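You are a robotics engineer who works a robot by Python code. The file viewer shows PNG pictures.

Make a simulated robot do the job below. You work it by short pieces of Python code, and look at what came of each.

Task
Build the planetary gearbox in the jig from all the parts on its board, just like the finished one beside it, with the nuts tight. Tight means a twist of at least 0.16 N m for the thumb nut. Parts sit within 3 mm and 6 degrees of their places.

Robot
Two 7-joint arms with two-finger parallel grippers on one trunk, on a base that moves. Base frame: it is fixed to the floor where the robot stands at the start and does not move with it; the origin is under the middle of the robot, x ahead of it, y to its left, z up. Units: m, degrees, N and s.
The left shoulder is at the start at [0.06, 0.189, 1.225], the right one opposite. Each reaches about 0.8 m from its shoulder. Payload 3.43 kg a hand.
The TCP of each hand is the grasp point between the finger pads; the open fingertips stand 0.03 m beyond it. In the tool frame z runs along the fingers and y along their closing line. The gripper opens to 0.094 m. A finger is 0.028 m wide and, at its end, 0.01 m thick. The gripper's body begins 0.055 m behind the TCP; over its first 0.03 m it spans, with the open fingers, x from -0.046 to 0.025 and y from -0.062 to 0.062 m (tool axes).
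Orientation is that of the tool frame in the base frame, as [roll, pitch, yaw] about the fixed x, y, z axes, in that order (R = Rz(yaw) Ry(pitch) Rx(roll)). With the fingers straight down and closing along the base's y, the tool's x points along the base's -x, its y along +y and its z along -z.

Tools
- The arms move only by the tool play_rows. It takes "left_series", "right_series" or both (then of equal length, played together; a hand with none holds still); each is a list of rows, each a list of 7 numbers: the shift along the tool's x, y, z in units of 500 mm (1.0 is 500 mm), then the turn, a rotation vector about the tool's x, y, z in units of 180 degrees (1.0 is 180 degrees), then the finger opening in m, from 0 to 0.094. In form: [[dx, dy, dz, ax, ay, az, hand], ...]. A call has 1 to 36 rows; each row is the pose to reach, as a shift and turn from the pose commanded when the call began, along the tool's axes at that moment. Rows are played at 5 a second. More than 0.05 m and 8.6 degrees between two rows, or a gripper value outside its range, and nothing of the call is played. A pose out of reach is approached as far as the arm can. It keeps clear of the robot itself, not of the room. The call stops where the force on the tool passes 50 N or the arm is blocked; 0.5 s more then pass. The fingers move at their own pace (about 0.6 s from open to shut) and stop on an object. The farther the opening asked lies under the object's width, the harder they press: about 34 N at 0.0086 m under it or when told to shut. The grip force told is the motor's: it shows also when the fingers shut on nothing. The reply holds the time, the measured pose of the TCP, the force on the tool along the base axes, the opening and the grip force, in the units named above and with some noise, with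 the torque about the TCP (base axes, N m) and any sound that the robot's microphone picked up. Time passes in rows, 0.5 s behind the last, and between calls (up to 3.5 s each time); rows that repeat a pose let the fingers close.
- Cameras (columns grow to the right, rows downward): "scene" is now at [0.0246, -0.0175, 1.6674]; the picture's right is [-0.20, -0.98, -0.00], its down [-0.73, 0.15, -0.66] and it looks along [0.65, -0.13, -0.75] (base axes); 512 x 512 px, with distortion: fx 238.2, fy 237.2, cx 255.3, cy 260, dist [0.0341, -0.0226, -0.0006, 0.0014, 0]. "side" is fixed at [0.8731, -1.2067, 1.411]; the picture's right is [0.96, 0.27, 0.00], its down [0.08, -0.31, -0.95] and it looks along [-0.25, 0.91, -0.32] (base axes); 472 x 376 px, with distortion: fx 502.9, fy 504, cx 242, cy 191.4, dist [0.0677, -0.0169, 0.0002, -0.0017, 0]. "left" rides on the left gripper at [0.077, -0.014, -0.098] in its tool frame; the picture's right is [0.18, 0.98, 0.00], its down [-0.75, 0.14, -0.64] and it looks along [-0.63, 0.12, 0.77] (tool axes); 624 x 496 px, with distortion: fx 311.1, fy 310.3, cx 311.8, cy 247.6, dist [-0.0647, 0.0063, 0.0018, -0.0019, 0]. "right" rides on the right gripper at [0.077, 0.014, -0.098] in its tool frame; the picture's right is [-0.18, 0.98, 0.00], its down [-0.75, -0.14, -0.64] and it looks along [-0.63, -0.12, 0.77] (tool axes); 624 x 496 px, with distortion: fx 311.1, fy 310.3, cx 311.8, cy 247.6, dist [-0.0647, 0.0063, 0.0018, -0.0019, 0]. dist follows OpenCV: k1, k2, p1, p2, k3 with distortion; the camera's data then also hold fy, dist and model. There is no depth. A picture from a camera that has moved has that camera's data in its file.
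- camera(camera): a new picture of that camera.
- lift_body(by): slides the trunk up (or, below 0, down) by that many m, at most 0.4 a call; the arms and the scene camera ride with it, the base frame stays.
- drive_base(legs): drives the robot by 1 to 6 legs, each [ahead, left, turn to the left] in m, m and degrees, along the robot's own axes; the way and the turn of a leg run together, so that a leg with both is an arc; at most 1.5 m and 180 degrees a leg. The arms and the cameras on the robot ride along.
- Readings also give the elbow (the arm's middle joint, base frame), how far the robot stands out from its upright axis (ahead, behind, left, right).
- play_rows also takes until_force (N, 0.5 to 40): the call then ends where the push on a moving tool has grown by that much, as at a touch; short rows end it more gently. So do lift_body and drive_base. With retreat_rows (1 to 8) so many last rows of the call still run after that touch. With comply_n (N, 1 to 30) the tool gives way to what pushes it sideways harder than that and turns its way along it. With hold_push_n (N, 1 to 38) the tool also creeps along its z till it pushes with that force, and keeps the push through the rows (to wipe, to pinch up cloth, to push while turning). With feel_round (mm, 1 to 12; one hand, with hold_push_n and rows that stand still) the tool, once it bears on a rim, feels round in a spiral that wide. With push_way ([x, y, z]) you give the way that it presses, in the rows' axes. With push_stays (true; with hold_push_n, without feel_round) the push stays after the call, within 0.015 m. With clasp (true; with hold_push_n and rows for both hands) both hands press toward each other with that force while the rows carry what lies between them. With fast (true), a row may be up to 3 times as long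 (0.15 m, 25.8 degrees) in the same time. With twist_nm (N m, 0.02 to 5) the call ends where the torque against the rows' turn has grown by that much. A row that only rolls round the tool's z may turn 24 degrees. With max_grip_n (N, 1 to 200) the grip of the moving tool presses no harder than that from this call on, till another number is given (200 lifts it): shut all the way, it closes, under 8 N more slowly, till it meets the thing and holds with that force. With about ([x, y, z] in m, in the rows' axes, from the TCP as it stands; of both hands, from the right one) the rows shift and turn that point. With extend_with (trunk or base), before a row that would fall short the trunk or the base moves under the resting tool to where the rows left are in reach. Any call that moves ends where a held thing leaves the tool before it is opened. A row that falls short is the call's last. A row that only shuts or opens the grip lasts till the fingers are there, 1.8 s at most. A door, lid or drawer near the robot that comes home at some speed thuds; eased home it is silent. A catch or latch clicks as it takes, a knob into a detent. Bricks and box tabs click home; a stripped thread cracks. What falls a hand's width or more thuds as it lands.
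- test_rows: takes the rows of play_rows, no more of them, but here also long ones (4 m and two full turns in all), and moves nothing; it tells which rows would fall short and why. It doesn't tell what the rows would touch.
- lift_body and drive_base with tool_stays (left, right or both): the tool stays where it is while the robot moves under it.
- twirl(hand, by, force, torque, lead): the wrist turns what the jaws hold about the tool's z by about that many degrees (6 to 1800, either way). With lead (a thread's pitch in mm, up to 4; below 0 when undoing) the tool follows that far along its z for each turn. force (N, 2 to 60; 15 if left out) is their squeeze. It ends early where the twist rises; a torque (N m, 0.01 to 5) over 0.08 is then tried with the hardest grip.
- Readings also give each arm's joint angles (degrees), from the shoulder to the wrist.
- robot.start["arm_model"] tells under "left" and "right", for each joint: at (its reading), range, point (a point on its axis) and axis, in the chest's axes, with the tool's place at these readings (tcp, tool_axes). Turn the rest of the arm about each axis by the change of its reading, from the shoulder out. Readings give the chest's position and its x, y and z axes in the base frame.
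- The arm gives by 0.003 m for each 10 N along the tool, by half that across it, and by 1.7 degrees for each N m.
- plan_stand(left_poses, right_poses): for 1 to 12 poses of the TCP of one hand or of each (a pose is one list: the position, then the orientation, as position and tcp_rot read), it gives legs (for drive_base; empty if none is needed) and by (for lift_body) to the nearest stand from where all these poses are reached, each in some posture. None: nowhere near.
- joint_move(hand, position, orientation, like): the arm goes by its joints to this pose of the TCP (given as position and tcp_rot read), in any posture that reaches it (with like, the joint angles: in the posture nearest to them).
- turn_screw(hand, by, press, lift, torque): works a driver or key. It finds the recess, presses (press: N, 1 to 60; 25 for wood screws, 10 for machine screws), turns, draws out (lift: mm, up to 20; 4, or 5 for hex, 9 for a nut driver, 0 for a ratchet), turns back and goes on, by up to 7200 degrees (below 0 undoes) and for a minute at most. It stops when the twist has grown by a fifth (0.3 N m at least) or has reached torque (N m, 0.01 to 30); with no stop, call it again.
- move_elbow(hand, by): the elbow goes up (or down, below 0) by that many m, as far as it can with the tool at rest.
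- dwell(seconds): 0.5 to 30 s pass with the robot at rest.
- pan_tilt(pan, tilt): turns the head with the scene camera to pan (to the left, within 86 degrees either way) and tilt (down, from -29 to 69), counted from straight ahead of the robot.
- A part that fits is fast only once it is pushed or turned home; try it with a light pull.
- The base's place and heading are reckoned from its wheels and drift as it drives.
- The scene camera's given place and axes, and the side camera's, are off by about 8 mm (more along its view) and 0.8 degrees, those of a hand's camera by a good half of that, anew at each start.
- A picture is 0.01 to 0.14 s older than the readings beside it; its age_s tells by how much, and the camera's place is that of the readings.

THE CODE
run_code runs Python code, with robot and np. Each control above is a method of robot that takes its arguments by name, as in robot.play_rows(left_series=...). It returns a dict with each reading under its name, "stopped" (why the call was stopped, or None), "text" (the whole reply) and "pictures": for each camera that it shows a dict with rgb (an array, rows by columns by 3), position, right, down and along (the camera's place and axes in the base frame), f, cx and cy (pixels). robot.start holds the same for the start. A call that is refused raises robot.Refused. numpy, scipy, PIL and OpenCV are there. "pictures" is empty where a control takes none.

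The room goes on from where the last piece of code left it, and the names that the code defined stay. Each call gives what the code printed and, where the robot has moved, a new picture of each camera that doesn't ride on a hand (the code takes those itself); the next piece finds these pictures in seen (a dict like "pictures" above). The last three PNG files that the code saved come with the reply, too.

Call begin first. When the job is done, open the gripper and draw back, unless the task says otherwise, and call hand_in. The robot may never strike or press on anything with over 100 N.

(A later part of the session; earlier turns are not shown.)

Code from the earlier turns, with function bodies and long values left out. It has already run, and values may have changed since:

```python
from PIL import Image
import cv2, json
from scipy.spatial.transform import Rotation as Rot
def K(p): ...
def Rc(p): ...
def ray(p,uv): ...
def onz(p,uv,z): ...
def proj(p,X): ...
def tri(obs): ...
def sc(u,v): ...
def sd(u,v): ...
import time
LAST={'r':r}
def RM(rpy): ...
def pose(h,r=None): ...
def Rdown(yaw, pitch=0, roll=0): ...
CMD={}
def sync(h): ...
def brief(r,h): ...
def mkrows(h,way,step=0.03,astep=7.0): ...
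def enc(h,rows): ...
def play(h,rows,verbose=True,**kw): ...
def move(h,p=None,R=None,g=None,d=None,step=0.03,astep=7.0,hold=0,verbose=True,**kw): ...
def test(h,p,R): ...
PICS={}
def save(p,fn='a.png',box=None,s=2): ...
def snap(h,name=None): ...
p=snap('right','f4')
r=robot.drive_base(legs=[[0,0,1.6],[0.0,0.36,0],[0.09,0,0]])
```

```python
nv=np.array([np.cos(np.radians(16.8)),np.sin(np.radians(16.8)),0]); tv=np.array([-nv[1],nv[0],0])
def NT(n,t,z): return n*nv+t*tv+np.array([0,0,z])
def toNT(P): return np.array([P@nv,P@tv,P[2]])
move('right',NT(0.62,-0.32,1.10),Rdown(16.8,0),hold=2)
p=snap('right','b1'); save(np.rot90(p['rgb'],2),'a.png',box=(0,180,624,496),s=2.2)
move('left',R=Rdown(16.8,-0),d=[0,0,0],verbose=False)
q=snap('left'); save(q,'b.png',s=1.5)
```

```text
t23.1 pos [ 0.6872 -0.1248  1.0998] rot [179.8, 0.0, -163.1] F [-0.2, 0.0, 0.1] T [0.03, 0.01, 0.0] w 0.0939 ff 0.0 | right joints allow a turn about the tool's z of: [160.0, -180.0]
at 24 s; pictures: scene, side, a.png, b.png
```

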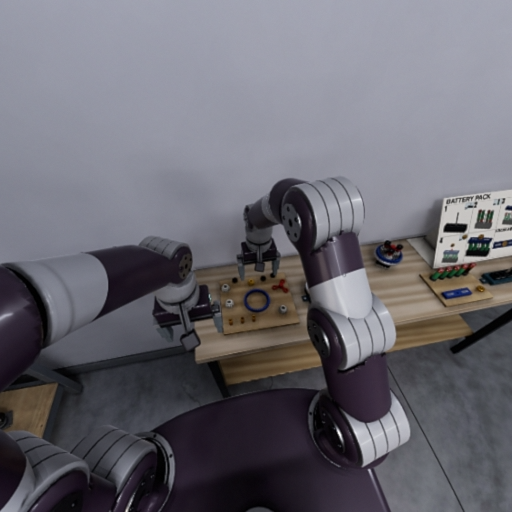

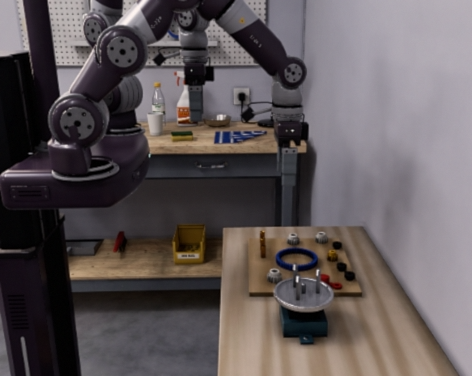

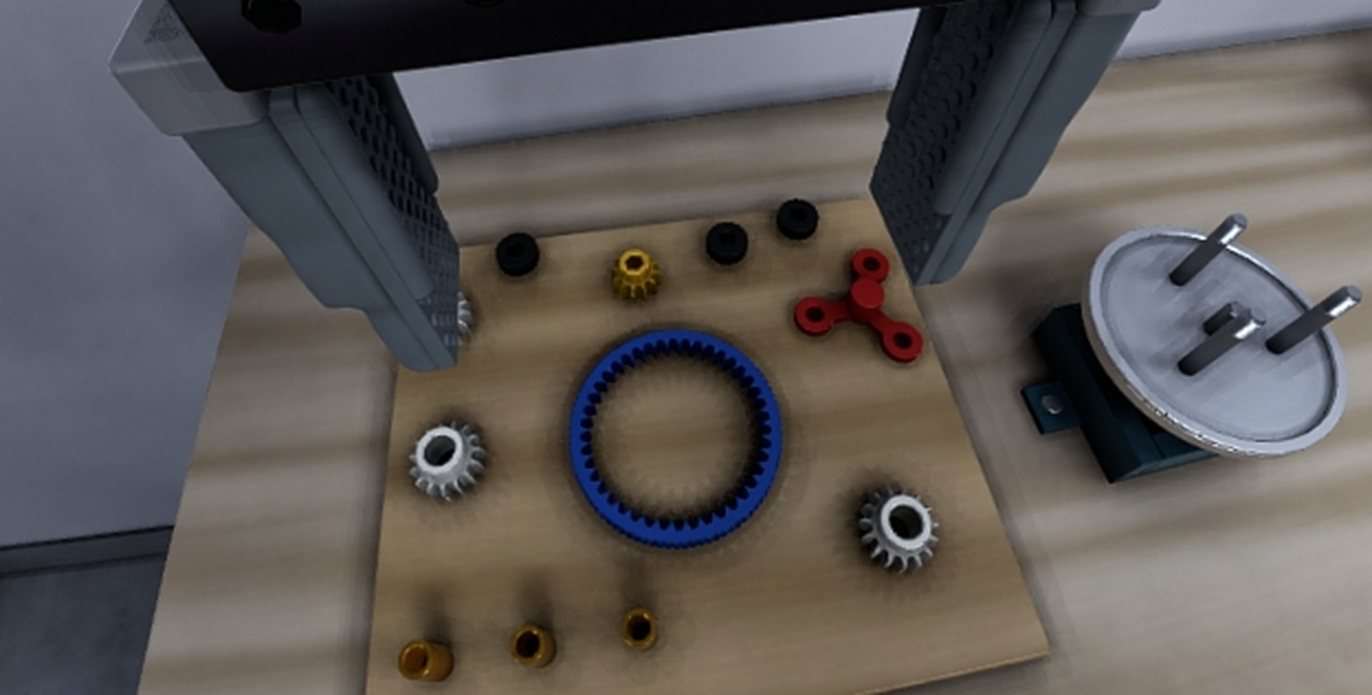

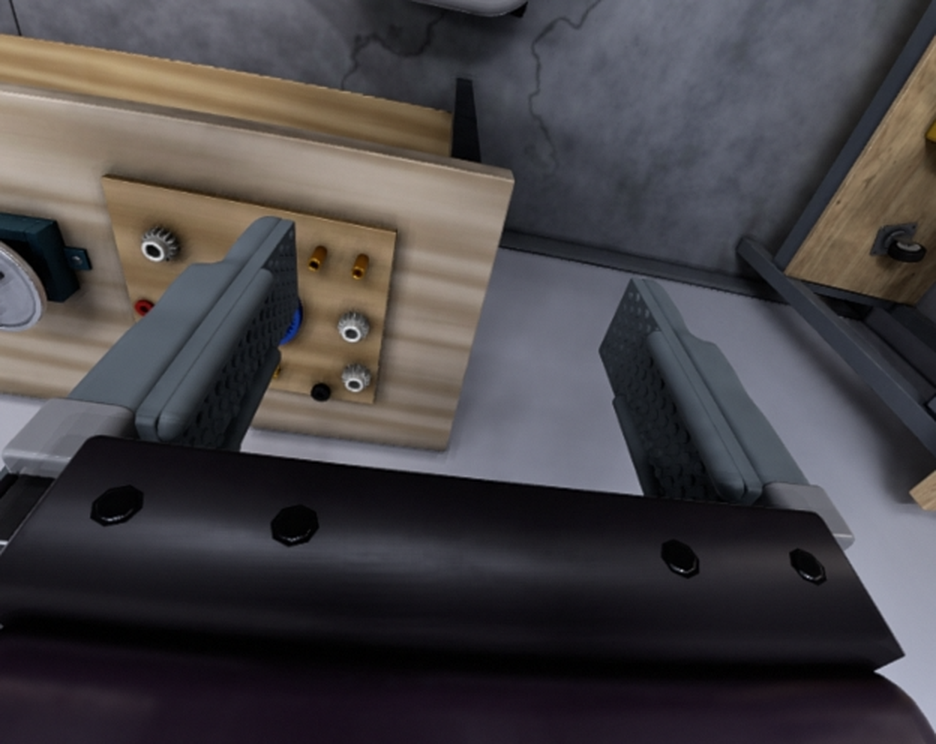

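```python
for z in (0.0,0.1,0.2,0.3): print(z,toNT(onz(q,(490/1.5,16/1.5),z)),toNT(onz(q,(463/1.5,80/1.5),z)),toNT(onz(q,(300/1.5,85/1.5),z)))
def ur(u,v,box,s): # rotated crop -> raw px
    return (623-(box[0]+(u+.5)/s-.5),495-(box[1]+(v+.5)/s-.5))
bx=(0,180)
parts={'nut1':(517,252,.878),'nut2':(727,240,.878),'nut3':(798,215,.878),'sun':(634,262,.885),'ring':(676,437,.875),'car':(868,293,.885),'pl1':(441,450,.885),'pl3':(905,520,.885),'sl1':(417,661,.895),'sl2':(530,646,.895),'sl3':(640,627,.895)}
for k,(u,v,z) in parts.items(): print(k,toNT(onz(p,ur(u,v,bx,2.2),z)))
print(toNT(onz(q,(355/1.5,383/1.5),0.885)),toNT(onz(q,(351/1.5,333/1.5),0.885)))
print(toNT(onz(p,ur(1215,325,bx,2.2),0.92)), toNT(np.array([0.1898,-0.1572,0])))
```

```text
0.0 [ 0.3549 -0.0917  0.    ] [ 0.4966 -0.1285  0.    ] [ 0.5781 -0.5212  0.    ]
0.1 [ 0.3535 -0.096   0.1   ] [ 0.4844 -0.13    0.1   ] [ 0.5596 -0.4926  0.1   ]
0.2 [ 0.3522 -0.1004  0.2   ] [ 0.4723 -0.1315  0.2   ] [ 0.5412 -0.4641  0.2   ]
0.3 [ 0.3509 -0.1047  0.3   ] [ 0.4601 -0.133   0.3   ] [ 0.5228 -0.4355  0.3   ]
nut1 [ 0.7546 -0.2473  0.878 ]
nut2 [ 0.7412 -0.3619  0.878 ]
nut3 [ 0.75  -0.405  0.878]
sun [ 0.7326 -0.3095  0.885 ]
ring [ 0.6425 -0.3158  0.875 ]
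car [ 0.6922 -0.4243  0.885 ]
pl1 [ 0.6518 -0.2112  0.885 ]
pl3 [ 0.5874 -0.4033  0.885 ]
sl1 [ 0.5717 -0.2065  0.895 ]
sl2 [ 0.57   -0.2483  0.895 ]
sl3 [ 0.5693 -0.2894  0.895 ]
[ 0.7246 -0.2119  0.885 ] [ 0.6513 -0.219   0.885 ]
[ 0.6286 -0.56    0.92  ] [ 0.1363 -0.2053  0.    ]
at 24 s; pictures: none, as the robot has not moved
```

```python
r=robot.drive_base(legs=[[0.08,0,0]]); print(r['stopped'])
r=robot.lift_body(by=0.05); LAST['r']=r
print(r['text']); sync('left');sync('right')
for P in [(0.63,-0.56,0.95),(0.63,-0.56,1.1),(0.755,-0.247,0.89),(0.755,-0.247,1.03),(0.725,-0.21,1.03),(0.57,-0.29,0.9),(0.57,-0.29,1.05)]:
    print(P,test('right',NT(*P),Rdown(16.8)))
```

```text
None
time: 27.2
left_position: [0.514, 0.0164, 1.2571]
left_tcp_rot: [-180.0, 0.0, -163.0]
left_force: [0.1, 0.8, 0.3]
left_wrist_torque: [-0.01, -0.04, -0.03]
left_gripper_width: 0.094
left_finger_force: 0.2
left_joint angles: [-29.1, -7.5, 4.7, 127.8, 0.0, 55.1, 29.1]
left_elbow: [0.2752, 0.0658, 1.5883]
right_position: [0.7649, -0.1003, 1.1504]
right_tcp_rot: [179.8, 0.0, -163.1]
right_force: [-0.6, -0.8, 0.0]
right_wrist_torque: [-0.02, -0.01, 0.04]
right_gripper_width: 0.0939
right_finger_force: 0.1
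right_joint angles: [-9.6, 35.9, -3.5, 100.8, 0.3, 46.8, 9.5]
right_elbow: [0.5666, -0.1993, 1.5155]
trunk travel left (down, up): [-0.847, 0.143]
robot x, y, heading: [0.2665, -0.1296, 17.3]
stands out: [0.531, 0.262, 0.278, 0.264]
chest position: [0.2707, -0.1305, 1.2719]
chest axes: [[0.9562, 0.2928, -0.0014], [-0.2928, 0.9562, 0.0001], [0.0013, 0.0004, 1.0]]
head pan, tilt: [-11.5, 48.5]
(0.63, -0.56, 0.95) every row is in reach
(0.63, -0.56, 1.1) every row is in reach
(0.755, -0.247, 0.89) every row is in reach
(0.755, -0.247, 1.03) every row is in reach
(0.725, -0.21, 1.03) every row is in reach
(0.57, -0.29, 0.9) every row is in reach
(0.57, -0.29, 1.05) every row is in reach
at 27 s; pictures: scene, side
```

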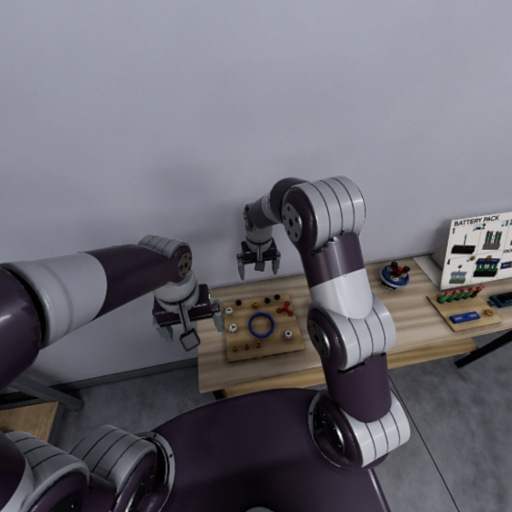

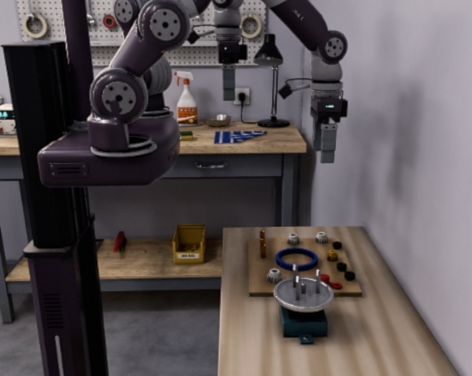

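```python
J0=NT(0.6286,-0.56,0.92)
move('right',J0+[0,0,0.20],Rdown(16.8),verbose=False)
move('right',J0+[0,0,0.105],Rdown(16.8),hold=2)
print(CMD['right'][0])
for i in range(6):
    r=robot.dwell(seconds=0.5); LAST['r']=r; p=snap('right'); 
    print(r['right_position'],r['right_tcp_rot'],r['right_joint angles'],p['position'],p['along'],r['right_force'],r['chest position'])
p=snap('right','j0'); save(np.rot90(p['rgb'],2),'a.png',box=(130,200,480,496),s=3.5)
```

```text
t31.0 pos [ 0.7644 -0.3556  1.0245] rot [179.7, 0.0, -163.1] F [0.1, 0.1, 0.1] T [-0.01, 0.01, -0.02] w 0.0939 ff 0.0 | right joints allow a turn about the tool's z of: [200.0, -140.0]
[ 0.7636 -0.3544  1.025 ]
[0.7645, -0.3556, 1.0246] [179.7, 0.1, -163.1] [26.2, 41.3, 8.8, 106.7, 0.7, 23.2, -26.8] [ 0.6872 -0.3639  1.122 ] [ 0.6376  0.0746 -0.7666] [-0.3, -0.7, 0.1] [0.2687, -0.1323, 1.2711]
[0.7645, -0.3556, 1.0246] [179.7, 0.1, -163.1] [26.2, 41.3, 8.8, 106.7, 0.7, 23.2, -26.8] [ 0.6872 -0.3639  1.122 ] [ 0.6376  0.0746 -0.7666] [0.3, 0.0, 0.3] [0.2687, -0.1323, 1.2711]
[0.7645, -0.3556, 1.0247] [179.7, 0.1, -163.1] [26.2, 41.3, 8.8, 106.7, 0.7, 23.2, -26.8] [ 0.6871 -0.3639  1.1221] [ 0.6376  0.0746 -0.7666] [-0.1, 0.9, -0.5] [0.2686, -0.1323, 1.2711]
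[0.7645, -0.3556, 1.0247] [179.7, 0.1, -163.1] [26.2, 41.3, 8.8, 106.7, 0.7, 23.2, -26.8] [ 0.6871 -0.3639  1.1221] [ 0.6376  0.0746 -0.7666] [0.0, -0.2, -0.3] [0.2686, -0.1323, 1.2711]
[0.7644, -0.3556, 1.0247] [179.7, 0.1, -163.1] [26.2, 41.3, 8.8, 106.7, 0.7, 23.2, -26.8] [ 0.6871 -0.3639  1.122 ] [ 0.6376  0.0746 -0.7666] [-0.8, 0.2, 0.4] [0.2686, -0.1323, 1.2711]
[0.7645, -0.3556, 1.0247] [179.7, 0.1, -163.1] [26.2, 41.3, 8.8, 106.7, 0.7, 23.2, -26.8] [ 0.6871 -0.3639  1.122 ] [ 0.6376  0.0746 -0.7666] [-1.8, -0.8, 0.4] [0.2686, -0.1323, 1.2711]
at 34 s; pictures: scene, side, a.png
```

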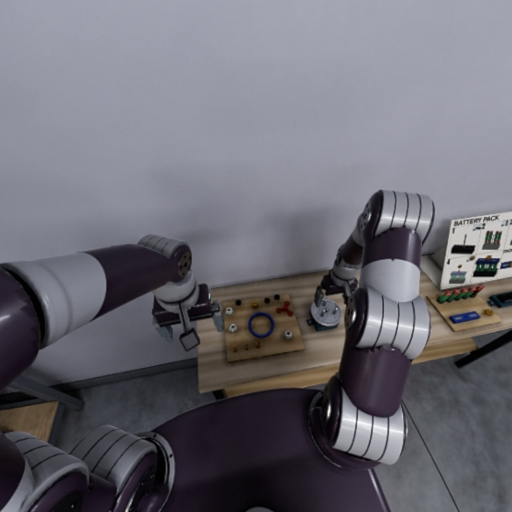

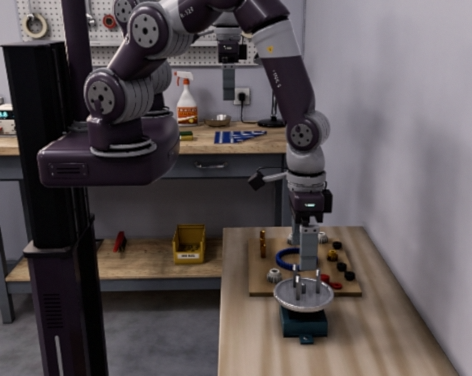

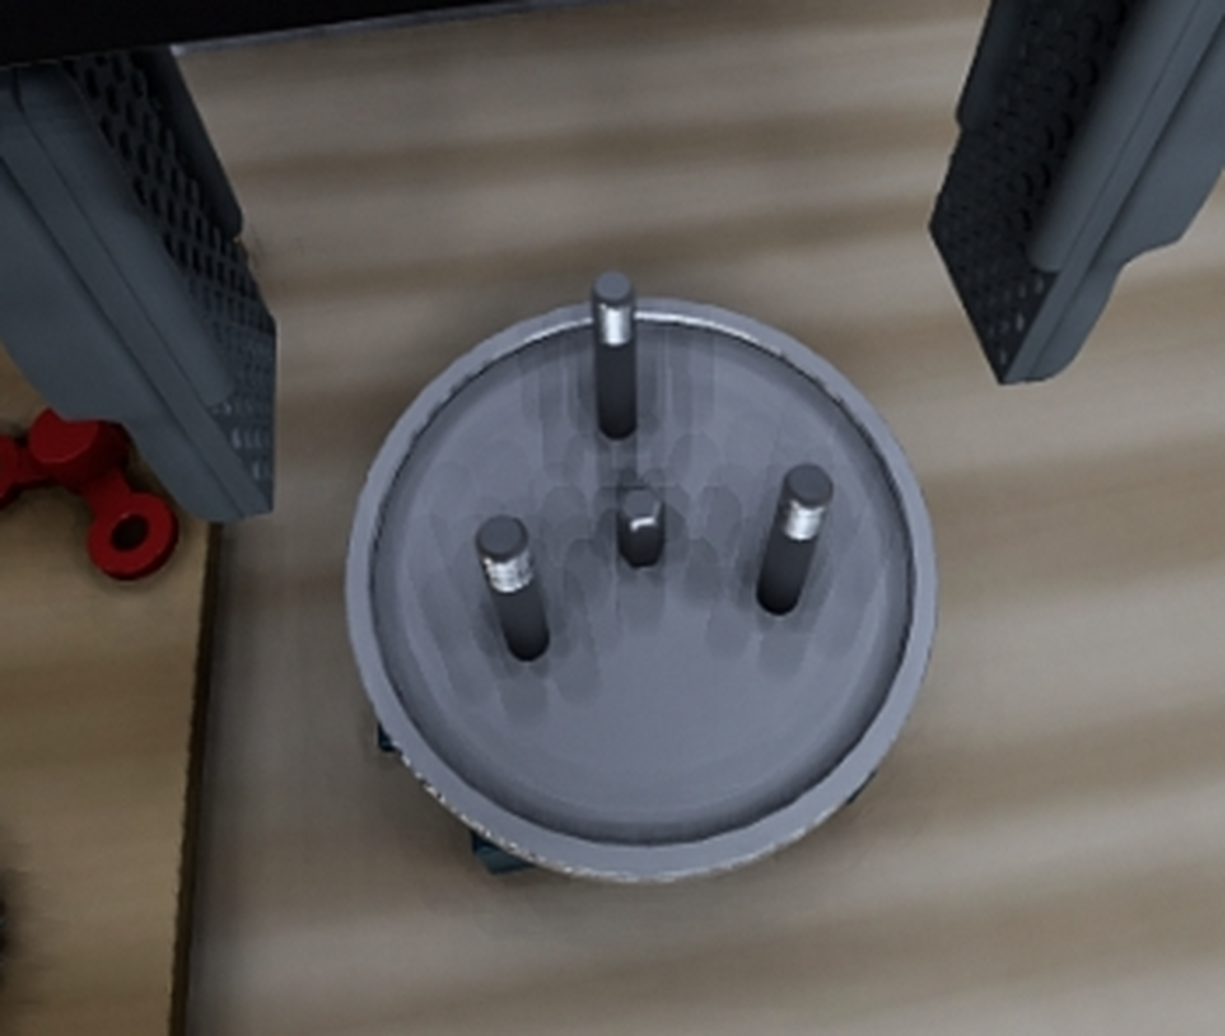

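```python
def settle(h,name,t=0.5):
    LAST['r']=robot.dwell(seconds=t); return snap(h,name)
views=[]
i=0
for yaw,pit,dz,off in [(-40,0,.10,0),(-80,0,.10,0),(-120,0,.10,0),(-160,0,.10,0),(-90,0,.17,0),(0,0,.17,0),(45,0,.10,0),(90,0,.10,0),(125,0,.10,0),(70,0,.17,0),(0,20,.10,-0.02),(0,35,.09,-0.04),(0,-12,.10,0.01),(-60,25,.10,-0.02),(60,25,.10,-0.02)]:
    y=16.8+yaw; fw=np.array([np.cos(np.radians(y)),np.sin(np.radians(y)),0])
    r=move('right',J0+[0,0,dz]+off*fw,Rdown(y,pit),hold=1,verbose=False,astep=8)
    if 'out of reach' in r['text']: print(brief(r,'right'))
    i+=1; settle('right',f'j{i}')
move('right',J0+[0,0,0.12],Rdown(16.8),hold=1)
def sheet(names,box=(150,0,480,300),s=1,cols=4,rot=False):
    ims=[np.array(Image.fromarray(PICS[n]['rgb']).crop(box).resize((int((box[2]-box[0])*s),int((box[3]-box[1])*s)),Image.LANCZOS)) for n in names]
    if rot: ims=[np.rot90(x,2) for x in ims]
    while len(ims)%cols: ims.append(ims[0]*0)
    return np.vstack([np.hstack(ims[k:k+cols]) for k in range(0,len(ims),cols)])
Image.fromarray(sheet([f'j{k}' for k in range(16)])).save('a.png')
```

```text
t62.4 pos [ 0.7507 -0.359   1.0149] rot [179.8, 10.4, -163.3] F [0.1, -0.3, -0.1] T [0.0, 0.01, -0.05] w 0.0939 ff 0.1 | right hand out of reach, approached as far as the arm can: row 4 (row 4: the arm can't take that pose from this posture; short by 0.007 m and 6.0 degrees) ; right joints allow a turn about the tool's z of: [260.0, -120.0]
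t72.0 pos [ 0.765  -0.3555  1.0408] rot [-179.9, -0.5, -163.5] F [-0.3, 0.3, 0.7] T [0.0, 0.01, -0.01] w 0.0939 ff 0.1 | right joints allow a turn about the tool's z of: [190.0, -140.0]
at 72 s; pictures: scene, side, a.png
```

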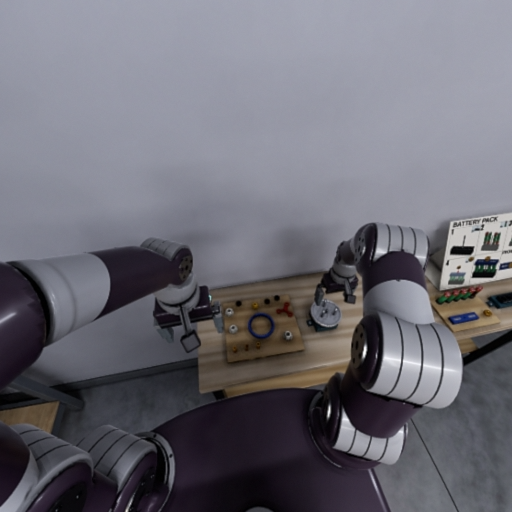

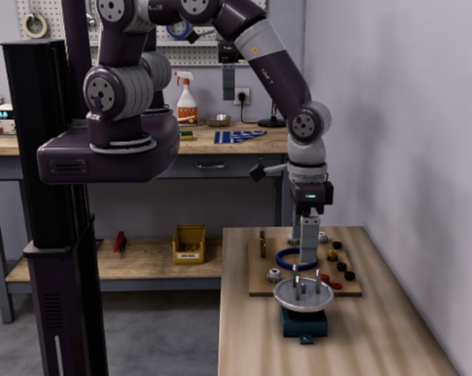

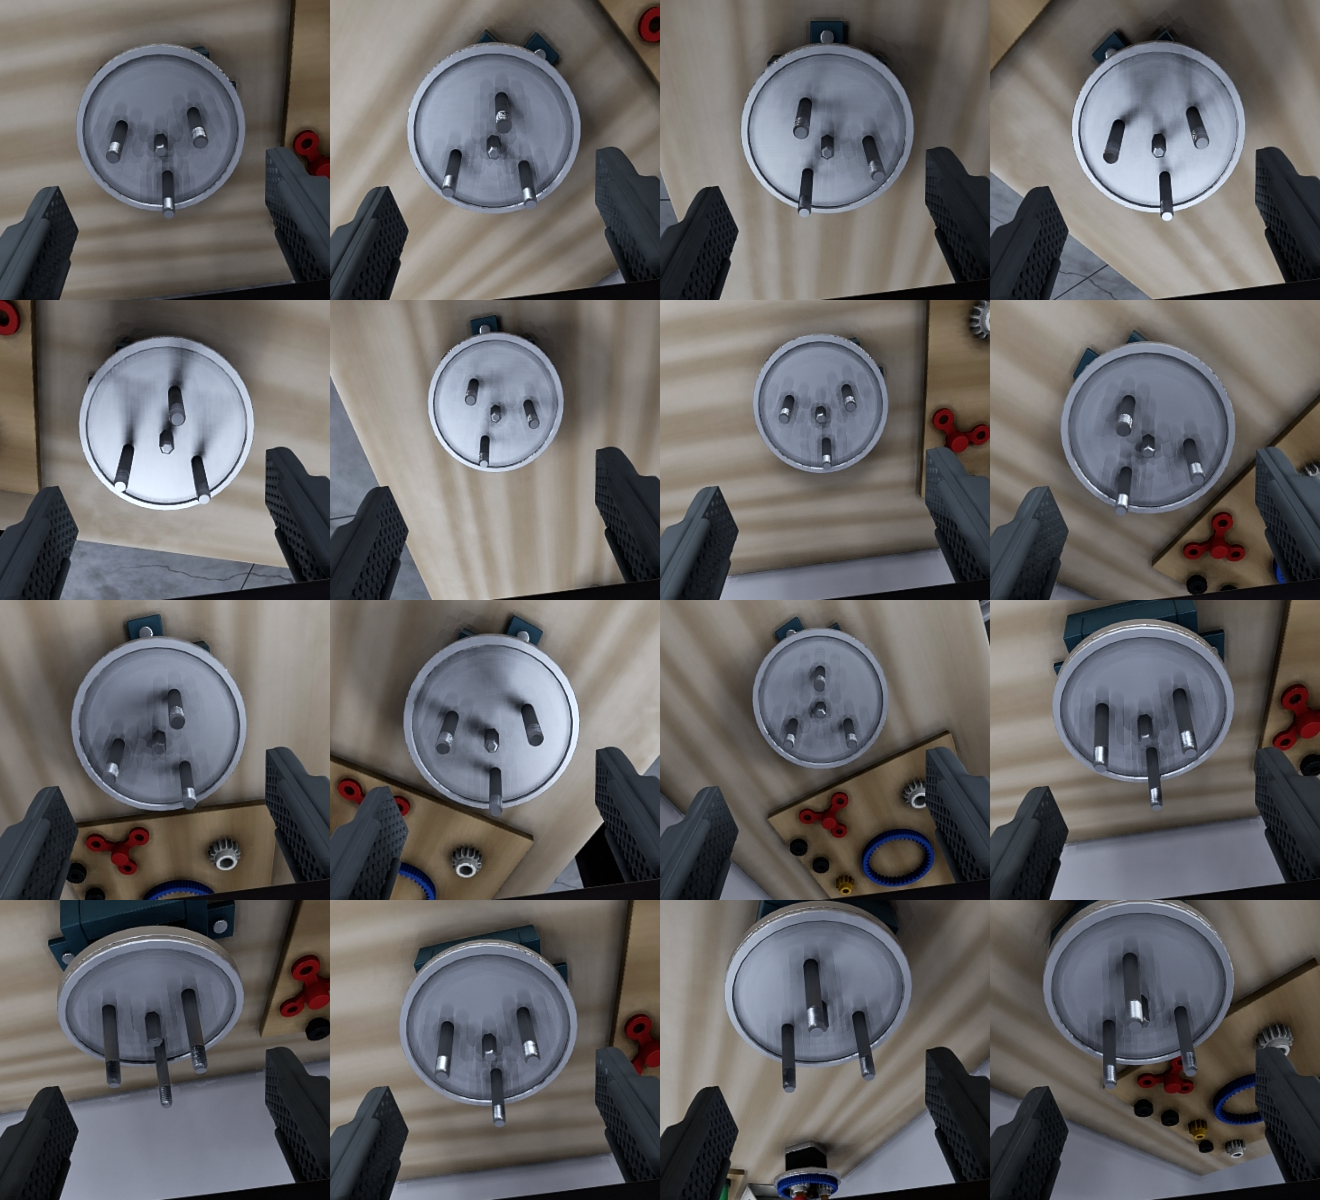

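```python
from scipy.optimize import least_squares
from scipy.ndimage import map_coordinates, gaussian_filter1d
CAL={'right':np.zeros(6),'left':np.zeros(6)}
def cc(p,cal=None):
    cal=CAL[p['hand']] if cal is None else cal
    R=Rc(p); R2=R@Rot.from_rotvec(cal[3:6]).as_matrix()
    q=dict(p); q['position']=p['position']+R@cal[:3]; q['right'],q['down'],q['along']=R2.T
    return q
def circ(c,r,n=72,a=None):
    a=np.linspace(0,2*np.pi,n,endpoint=False) if a is None else a
    return np.array(c)+r*np.c_[np.cos(a),np.sin(a),0*a]
def samp(img,P):
    return map_coordinates(img,[P[...,1],P[...,0]],order=1,mode='nearest')
def edge_search(img,P,N,w,sign=0,sig=0.6):
    s=np.arange(-w-1,w+1.01,0.2)
    Q=P[:,None,:]+s[None,:,None]*N[:,None,:]
    if img.ndim==2:
        g=gaussian_filter1d(samp(img,Q),sig/0.2,axis=1,order=1)*5
        g=np.abs(g) if sign==0 else g*sign
    else:
        g=np.sqrt(sum((gaussian_filter1d(samp(img[...,k],Q),sig/0.2,axis=1,order=1)*5)**2 for k in range(3)))
    g[:,:5]=0;g[:,-5:]=0
    k=g.argmax(1); i=np.arange(len(P)); k=np.clip(k,6,len(s)-7)
    a,b,c=g[i,k-1],g[i,k],g[i,k+1]; dk=np.clip(0.5*(a-c)/(a-2*b+c-1e-9),-1,1)
    off=s[k]+0.2*dk
    return P+off[:,None]*N,b,off
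def normals(P):
    T=np.roll(P,-1,0)-np.roll(P,1,0); N=np.c_[T[:,1],-T[:,0]]; N/=np.linalg.norm(N,axis=1)[:,None]
    if ((P-P.mean(0))*N).sum()<0: N=-N
    return N
names=[f'j{k}' for k in range(16)]
x=np.r_[np.zeros(6),0.765,-0.355,0.922,0.055]
aa=np.linspace(0,2*np.pi,90,endpoint=False)
for it,w in enumerate([14,8,4,2.5,2]):
    obs=[]
    for n in names:
        p=PICS[n]; q=cc(p,x[:6]); P=proj(q,circ(x[6:9],x[9],a=aa)); N=normals(P)
        im=p['rgb'].astype(float); ch=im[...,2]-im[...,0]
        if it<4: E,g,off=edge_search(ch,P,N,w,-1,1.0)
        else: E,g,off=edge_search(im,P,N,w)
        ok=(g>3)&(P[:,1]>3)
        obs.append((p,aa[ok],E[ok],N[ok]))
    def res(x):
        out=[((proj(cc(p,x[:6]),circ(x[6:9],x[9],a=a))-E)*N).sum(1) for p,a,E,N in obs]
        return np.concatenate(out+[x[:3]/0.02,x[3:6]/0.03])
    sol=least_squares(res,x,loss='cauchy',f_scale=0.5 if it>1 else 2,x_scale=1e-3); x=sol.x
    rr=res(x); print(it,x*1000,np.median(np.abs(rr)))
print([round(float(np.median(np.abs(((proj(cc(p,x[:6]),circ(x[6:9],x[9],a=a))-E)*N).sum(1)))),2) for p,a,E,N in obs])
Jm=sol.jac; print(np.sqrt(np.diag(np.linalg.inv(Jm.T@Jm)))*0.3*1000)
CAL['right']=x[:6].copy(); RIM=x[6:].copy()
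```

```text
0 [   2.176     3.9091   -2.1874   -8.0789  -16.4427    3.8212  767.2944 -356.1739  923.2018   56.1934] 0.519481076052196
1 [   2.4237    3.6531   -3.0845  -10.2836  -17.7449    4.2356  767.3648 -356.1847  923.0512   56.5636] 0.503433407521556
2 [   1.4945    3.175    -0.97     -8.4451  -13.425     3.9873  767.3587 -356.0575  922.8644   56.0542] 0.4508048612637231
3 [   1.5854    3.2456   -1.3426   -8.7141  -13.7843    3.8517  767.3693 -356.0728  922.8591   56.1497] 0.4594781007098422
4 [   1.69      3.4353   -0.0848   -6.9338  -15.2894    6.7221  767.3799 -355.927   922.856    55.7227] 0.5064813443109857
[0.65, 0.49, 0.25, 0.55, 0.35, 1.3, 0.34, 1.58, 0.41, 0.41, 0.33, 0.83, 0.48, 0.39, 1.48, 0.45]
[0.1479 0.1804 0.3477 0.6383 0.9254 1.0778 0.0167 0.0188 0.1165 0.1056]
at 72 s; pictures: none, as the robot has not moved
```

```python
for n,(p,a,E,N) in zip(names,obs):
    f=lambda d:((proj(cc(p),circ(RIM[:3]+d,RIM[3],a=a))-E)*N).sum(1)
    s=least_squares(f,np.zeros(3),loss='cauchy',f_scale=0.3,x_scale=1e-3)
    Rt=p['tool'][1]
    print(n,np.round(s.x*1000,2),'tool',np.round(Rt.T@s.x*1000,2),round(float(np.median(np.abs(f(s.x)))),2), np.round((p['tool'][0]-p['cmd'][0])*1000,1), np.round(np.degrees(Rot.from_matrix(p['tool'][1]@p['cmd'][1].T).as_rotvec()),2))
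def overlay(p,curves,center=None,half=60,s=6,corr=True,rot=False):
    q=cc(p) if corr and 'hand' in p else p
    if center is None: center=np.vstack(curves).mean(0)
    c=proj(q,center)[0] if len(center)==3 else np.array(center); x0,y0=int(round(c[0]))-half,int(round(c[1]))-half
    im=np.array(Image.fromarray(p['rgb']).crop((x0,y0,x0+2*half,y0+2*half)).resize((2*half*s,2*half*s),Image.BICUBIC))
    if GAM!=1: im=(255*(im/255.)**GAM).astype(np.uint8)
    cols=[(0,255,0),(255,0,255),(0,255,255),(255,255,0),(255,80,0)]
    for k,C in enumerate(curves):
        P=(proj(q,C)-[x0,y0]+0.5)*s-0.5
        for u in P: cv2.circle(im,(int(round(u[0])),int(round(u[1]))),1,cols[k%5],-1)
    return np.ascontiguousarray(np.rot90(im,2)) if rot else im
GAM=1
def grid(ims,cols,fn='a.png'):
    ims=list(ims)
    while len(ims)%cols: ims.append(ims[0]*0)
    Image.fromarray(np.vstack([np.hstack(ims[k:k+cols]) for k in range(0,len(ims),cols)])).save(fn)
grid([overlay(PICS[n],[circ(RIM[:3],RIM[3])],half=100,s=3) for n in ['j0','j5','j7','j14']],2)
```

```text
j0 [-0.33  0.02 -0.63] tool [0.31 0.11 0.63] 0.27 [ 0.9 -1.2 -0.3] [ 0.32 -0.01  0.1 ]
j1 [-0.16  0.45  0.21] tool [ 0.33  0.35 -0.21] 0.2 [ 1.2  0.  -0.6] [ 0.01 -0.22  0.  ]
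j2 [ 0.01 -0.19 -0.38] tool [-0.17 -0.08  0.38] 0.19 [ 0.9 -0.7  0.7] [-0.09  0.18  0.3 ]
j3 [-0.31  0.2  -1.01] tool [ 0.13 -0.34  1.01] 0.16 [ 0.8 -0.4  1. ] [0.02 0.1  0.3 ]
j4 [-0.16 -0.45 -0.18] tool [-0.4   0.26  0.18] 0.16 [ 0.8 -0.8  0. ] [ 0.2 -0.1  0.1]
j5 [ 1.27  0.63 -0.59] tool [0.24 1.4  0.59] 0.13 [ 1.8 -0.8 -0.5] [0.1  0.03 0.1 ]
j6 [ 0.25 -0.15  0.69] tool [-0.2  -0.21 -0.69] 0.2 [ 0.3 -1.4 -0.6] [0.19 0.06 0.1 ]
j7 [ 0.02 -1.16 -0.71] tool [ 1.01 -0.57  0.7 ] 0.15 [ 0.6 -1.9 -0.4] [0.19 0.35 0.1 ]
j8 [0.18 0.32 0.1 ] tool [-0.25 -0.26 -0.1 ] 0.15 [ 0.8 -1.7 -0.3] [-0.   0.  -0.1]
j9 [-0.13  0.23  0.56] tool [-0.24 -0.1  -0.56] 0.14 [1.5 0.7 0. ] [ 0.08 -0.06 -0.1 ]
j10 [ 0.06 -0.34 -0.35] tool [ 0.33 -0.08  0.35] 0.16 [ 0.5 -1.9  0.7] [ 0.09 -0.21 -0.2 ]
j11 [ 0.33 -0.8  -0.35] tool [ 0.04 -0.86  0.36] 0.11 [ 0.6 -0.  -0.3] [ 0.21 -0.04  0.27]
j12 [-0.55  0.09  0.52] tool [ 0.11  0.25 -0.72] 0.17 [-0.3  0.9  0.1] [0.29 0.19 0.03]
j13 [0.23 0.13 0.06] tool [-0.26  0.06 -0.02] 0.22 [1.3 0.3 0.4] [0. 0. 0.]
j14 [ 0.4  -0.92  0.67] tool [-1.11 -0.41 -0.23] 0.23 [1.2 0.5 0.4] [-0.06  0.33  0.37]
j15 [-0.86 -0.75  1.31] tool [ 0.3   0.67 -1.57] 0.19 [1.  0.2 0.5] [-0.25  0.25 -0.02]
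at 72 s; pictures: a.png
```

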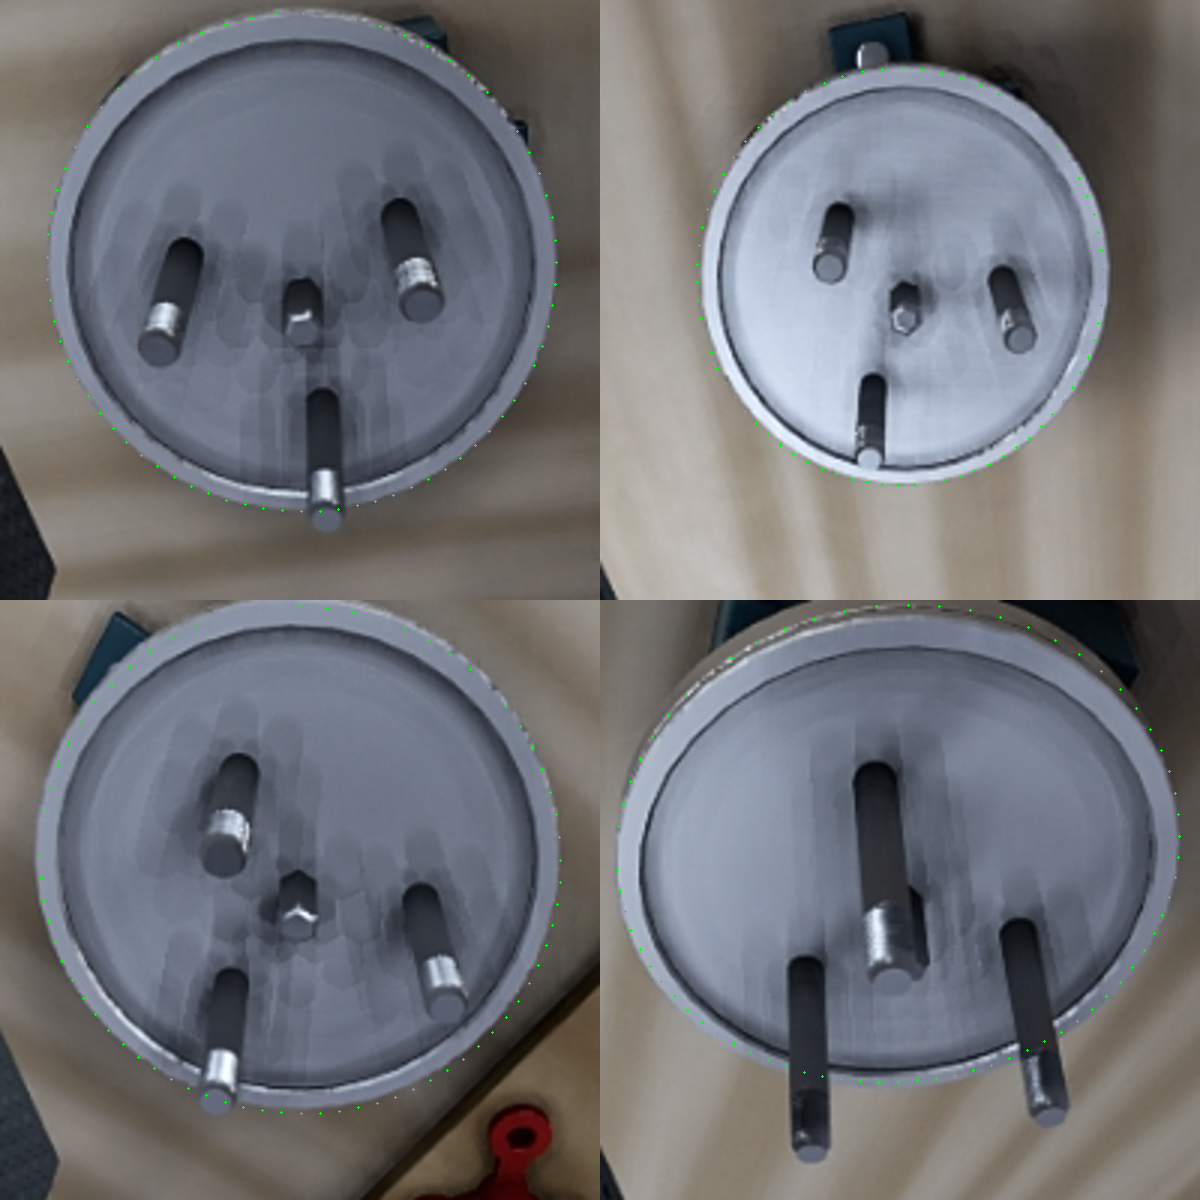

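```python
def ov2px(p,center,u,v,half,s):
    c=proj(cc(p),center)[0]; x0,y0=int(round(c[0]))-half,int(round(c[1]))-half
    return ((u+.5)/s-.5+x0,(v+.5)/s-.5+y0)
c0=RIM[:3]
for nm,pts in [('j0',[(158,345),(423,302),(325,515)]),('j14',[(291,380),(210,553),(450,512)]),('j7',[(224,258),(217,502),(446,406)])]:
    for z in (0.96,0.965,0.97):
        print(nm,z,[np.round((onz(cc(PICS[nm]),ov2px(PICS[nm],c0,u,v,100,3),z)-c0)[:2]*1000,1) for u,v in pts])
```

```text
j0 0.96 [array([ -3.4, -26.9]), array([-16.3,  20.7]), array([31.4,  8. ])]
j0 0.965 [array([ -5.7, -26.3]), array([-18.2,  19.9]), array([28.1,  7.6])]
j0 0.97 [array([ -8. , -25.6]), array([-20.1,  19. ]), array([24.8,  7.2])]
j14 0.96 [array([-12.2,   9.3]), array([  1.6, -40.2]), array([36.8, -2.3])]
j14 0.965 [array([-15.3,  13.1]), array([ -2. , -34.4]), array([31.7,  1.9])]
j14 0.97 [array([-18.3,  16.9]), array([ -5.7, -28.6]), array([26.6,  6.1])]
j7 0.96 [array([ -4.5, -25. ]), array([30.7, 10.6]), array([-17.6,  22.3])]
j7 0.965 [array([ -5.9, -26.1]), array([28.1,  8.5]), array([-18.7,  19.8])]
j7 0.97 [array([ -7.4, -27.1]), array([25.5,  6.3]), array([-19.7,  17.2])]
at 72 s; pictures: none, as the robot has not moved
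```

```python
def fproj(pos,R,p,X):
    Y=(X-pos)@R; x=Y[:,0]/Y[:,2]; y=Y[:,1]/Y[:,2]; k1,k2,p1,p2,_=p['dist']; r2=x*x+y*y; f=1+k1*r2+k2*r2*r2
    return np.c_[p['f']*(x*f+2*p1*x*y+p2*(r2+2*x*x))+p['cx'],p['fy']*(y*f+p1*(r2+2*y*y)+2*p2*x*y)+p['cy']]
def campose(p,cal=None,dv=None):
    cal=CAL[p['hand']] if cal is None else cal
    if 'R0' not in p: p['R0']=Rc(p)
    R=p['R0']; pos=p['position']+R@cal[:3]; R=R@Rot.from_rotvec(cal[3:6]).as_matrix()
    if dv is not None:
        Q=Rot.from_rotvec(dv[3:6]).as_matrix(); t=p['tool'][0]
        pos=t+dv[:3]+Q@(pos-t); R=Q@R
    return pos,R
def arc(c,r,a0,a1,n):
    a=np.linspace(a0,a1,n); return circ(c,r,a=a),np.c_[-np.sin(a),np.cos(a),0*a]
def sil(c,r,z0,z1,cam,n):
    d=cam[:2]-np.array(c[:2]); D=np.linalg.norm(d); az=np.arctan2(d[1],d[0]); b=np.arccos(min(r/D,0.999))
    z=np.linspace(z0,z1,n); X=[np.c_[0*z+c[0]+r*np.cos(az+s*b),0*z+c[1]+r*np.sin(az+s*b),z] for s in(1,-1)]
    return np.vstack(X),np.tile([0,0,1.],(2*n,1))
def azim(c,cam): return np.arctan2(cam[1]-c[1],cam[0]-c[0])
def cat(L): return np.vstack([l[0] for l in L]),np.vstack([l[1] for l in L])
# jig params: cx,cy,zrim,rout,rin,Rs,phi,rs,ztop,zfloor,rtop
def studs(m): return [np.array([m[0]+m[5]*np.cos(m[6]+k*2*np.pi/3),m[1]+m[5]*np.sin(m[6]+k*2*np.pi/3),m[8]]) for k in range(3)]
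def jigmodel(m,cam,parts='rib st'):
    c=m[:3]; az=azim(c,cam); L=[]
    L.append(arc(c,m[3],az+np.radians(70),az+np.radians(290),60))
    L.append(arc(c,m[4],az-np.radians(80),az+np.radians(80),40))
    for s in studs(m):
        az=azim(s,cam)
        L.append(sil(s,m[7],m[9]+0.006,m[8]-0.014,cam,6))
        L.append(arc([s[0],s[1],m[9]],m[7],az-1.2,az+1.2,6))
        L.append(arc(s,m[10],az+np.pi-1.1,az+np.pi+1.1,6))
    return cat(L)
def find_edges(p,pos,R,X,T,w,gmin=4,img=None):
    P=fproj(pos,R,p,X); D=fproj(pos,R,p,X+1e-4*T)-P; N=np.c_[D[:,1],-D[:,0]]; N/=np.linalg.norm(N,axis=1)[:,None]+1e-12
    if 'imf' not in p: p['imf']=np.sqrt(p['rgb'].astype(float)/255)*255
    E,g,off=edge_search(p['imf'] if img is None else img,P,N,w)
    ok=(g>gmin)&(P[:,1]>3)&(P[:,0]>3)&(P[:,0]<620)&(P[:,1]<492)&(np.abs(off)<w-0.15)
    return ok,E,N
def bundle(pics,model,m0,ws=(3,2,1.5),fitcal=False,free=None,sd=(0.0006,0.0015),dv0=None,prior=None,verbose=True,fs=0.3):
    m=np.array(m0,float); free=np.arange(len(m)) if free is None else np.array(free,int)
    h=pics[0]['hand']; cal=CAL[h].copy(); dv=np.zeros((len(pics),6)) if dv0 is None else np.array(dv0,float)
    nf=len(free); nc=6 if fitcal else 0
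    for w in ws:
        obs=[]
        for p,d in zip(pics,dv):
            pos,R=campose(p,cal,d); X,T=model(m,pos); ok,E,N=find_edges(p,pos,R,X,T,w); obs.append((pos,ok,E[ok],N[ok]))
        def unpack(x):
            mm=m.copy(); mm[free]=x[:nf]; return mm,(x[nf:nf+6] if fitcal else cal),x[nf+nc:].reshape(-1,6)
        def rv(p,o,mm,c,d):
            pos,R=campose(p,c,d); X,T=model(mm,o[0]); return ((fproj(pos,R,p,X[o[1]])-o[2])*o[3]).sum(1)
        x=np.r_[m[free],cal if fitcal else [],dv.ravel()]
        pw=np.r_[np.zeros(nf)+1e-1,[1/0.01]*3+[1/0.015]*3 if fitcal else [],np.tile([1/sd[0]]*3+[1/sd[1]]*3,len(pics))]; xp=np.r_[np.array(m0,float)[free],np.zeros(len(x)-nf)]
        if prior:
            for k,s_ in prior.items():
                if k in free: pw[list(free).index(k)]=1/s_
        for itr in range(6):
            H=np.diag(pw**2); b=-pw**2*(x-xp); mm,c,d=unpack(x); allr=[]
            for i,(p,o) in enumerate(zip(pics,obs)):
                r0=rv(p,o,mm,c,d[i]); idx=list(range(nf+nc))+list(range(nf+nc+6*i,nf+nc+6*i+6)); Jc=[]
                for k in idx:
                    x2=x.copy(); x2[k]+=1e-5; m2,c2,d2=unpack(x2); Jc.append((rv(p,o,m2,c2,d2[i])-r0)/1e-5)
                Jc=np.array(Jc).T; wt=1/(1+(r0/(fs*max(1,w/1.5)))**2)/0.45**2
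                H[np.ix_(idx,idx)]+=Jc.T@(Jc*wt[:,None]); b[idx]-=Jc.T@(wt*r0); allr.append(r0)
            x=x+np.linalg.solve(H,b)
        m,cal,dv=unpack(x); cal=np.array(cal)
    sig=np.sqrt(np.diag(np.linalg.inv(H)))
    if verbose: print('med res',np.round([np.median(np.abs(r)) for r in allr],2),'\nm',np.round(m*1000,2),'\nsig',np.round(sig[:nf+nc]*1000,2))
    return m,cal,dv
def ovl(p,model,m,dv=None,half=60,s=6,center=None,rot=True):
    pos,R=campose(p,None,dv); q=dict(p); q['position']=pos; q['right'],q['down'],q['along']=R.T
    return overlay(q,[model(m,pos)[0]],center=center,half=half,s=s,corr=False,rot=rot)
m0=[RIM[0],RIM[1],RIM[2],RIM[3],0.0505,0.027,np.radians(15),0.0038,0.9695,0.920,0.003]
pics=[PICS[n] for n in names]
t0=time.time()
mj,cal,dv=bundle(pics,jigmodel,m0,ws=(3,3,2,1.5),fitcal=True); print(cal*1000,time.time()-t0); print(np.round(dv*1000,2))
CAL['right']=cal
grid([ovl(pics[i],jigmodel,mj,dv[i],half=100,s=3) for i in (0,4,12,14)],2)
```

```text
med res [0.13 0.12 0.12 0.11 0.11 0.13 0.11 0.14 0.14 0.15 0.12 0.1  0.13 0.1  0.11 0.13] 
m [ 767.49 -356.19  923.27   55.65   51.55   27.02  283.02    3.92  970.22  920.51    3.19] 
sig [0.17 0.17 0.84 0.32 0.3  0.16 2.64 0.03 0.8  0.85 0.06 0.32 0.67 1.15 0.82 1.99 1.78]
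[ -0.3422   2.5963  -0.706  -11.1845  -3.9581   1.1578] 8.556458234786987
[[ 0.05 -0.23  1.14 -0.47  0.63 -0.31]
 [ 0.31 -0.47 -0.24 -0.86  0.36  0.25]
 [ 0.2  -0.02  0.26 -0.49 -0.36  0.44]
 [ 0.43 -0.69  0.73  0.19 -0.24  0.3 ]
 [ 0.07  0.15  0.06 -0.54 -0.9   0.11]
 [-1.22 -0.55  0.21 -1.31  1.05  0.01]
 [-0.72 -0.44 -0.34  0.03  0.12 -0.39]
 [ 0.22  1.26  0.39  0.59 -0.51  0.14]
 [-0.13 -0.31 -0.25 -1.05 -0.07 -0.18]
 [ 0.27 -0.23 -0.62 -1.64  0.38  0.1 ]
 [ 0.12 -0.24  0.18  0.22 -0.43 -0.21]
 [-0.31  0.74  0.55  0.5   0.06 -0.09]
 [ 0.49 -0.1  -0.38  0.68 -0.77  0.02]
 [-0.26 -0.22 -0.01 -0.15 -0.22  0.15]
 [ 0.13  0.87 -0.78  0.21  0.33 -0.03]
 [ 0.36  0.47 -0.89 -0.16 -0.43 -0.19]]
at 72 s; pictures: a.png
```

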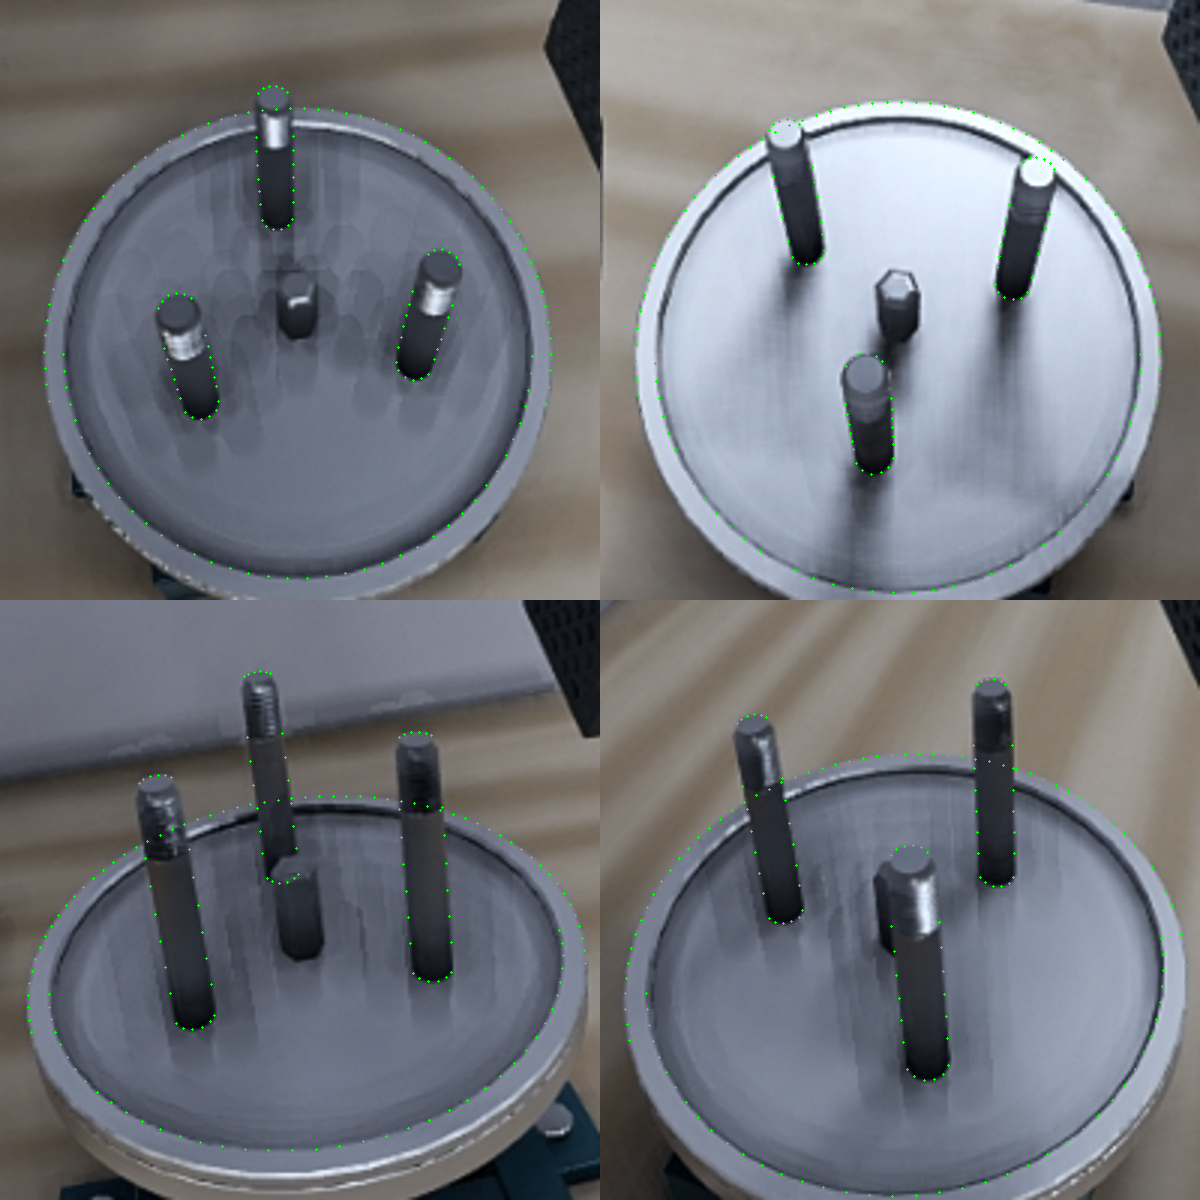

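```python
JDV={n:d for n,d in zip(names,dv)}
def hexpts(c,r,ph,z): 
    a=ph+np.arange(6)*np.pi/3; return np.c_[c[0]+r*np.cos(a),c[1]+r*np.sin(a),0*a+z]
def seg(a,b,n,m=0.2):
    t=np.linspace(m,1-m,n)[:,None]; d=(b-a)/np.linalg.norm(b-a); return a+(b-a)*t,np.tile(d,(n,1))
def rectify(p,c,half,res=0.0001,dv=None):
    pos,R=campose(p,None,dv); g=np.arange(-half,half,res); 
    Y,X=np.meshgrid(-g,-g)  # up = +x, left = +y
    P=fproj(pos,R,p,np.c_[X.ravel()+c[0],Y.ravel()+c[1],0*X.ravel()+c[2]]).reshape(len(g),len(g),2).astype(np.float32)
    return cv2.remap(p['rgb'],P[...,0],P[...,1],cv2.INTER_CUBIC)
ims=[]
for z in (0.9205,0.938,0.940,0.942):
    st=[rectify(PICS[n],[mj[0],mj[1],z],0.008,0.00005,JDV[n]).astype(float) for n in names[:12]]
    ims.append(np.clip(np.mean(st,0)*1.4,0,255).astype(np.uint8))
for n in ['j1','j2','j3','j4','j5','j7','j8','j9']:
    ims.append(rectify(PICS[n],[mj[0],mj[1],0.940],0.008,0.00005,JDV[n]))
grid(ims,4)
```

```text
at 72 s; pictures: a.png
```

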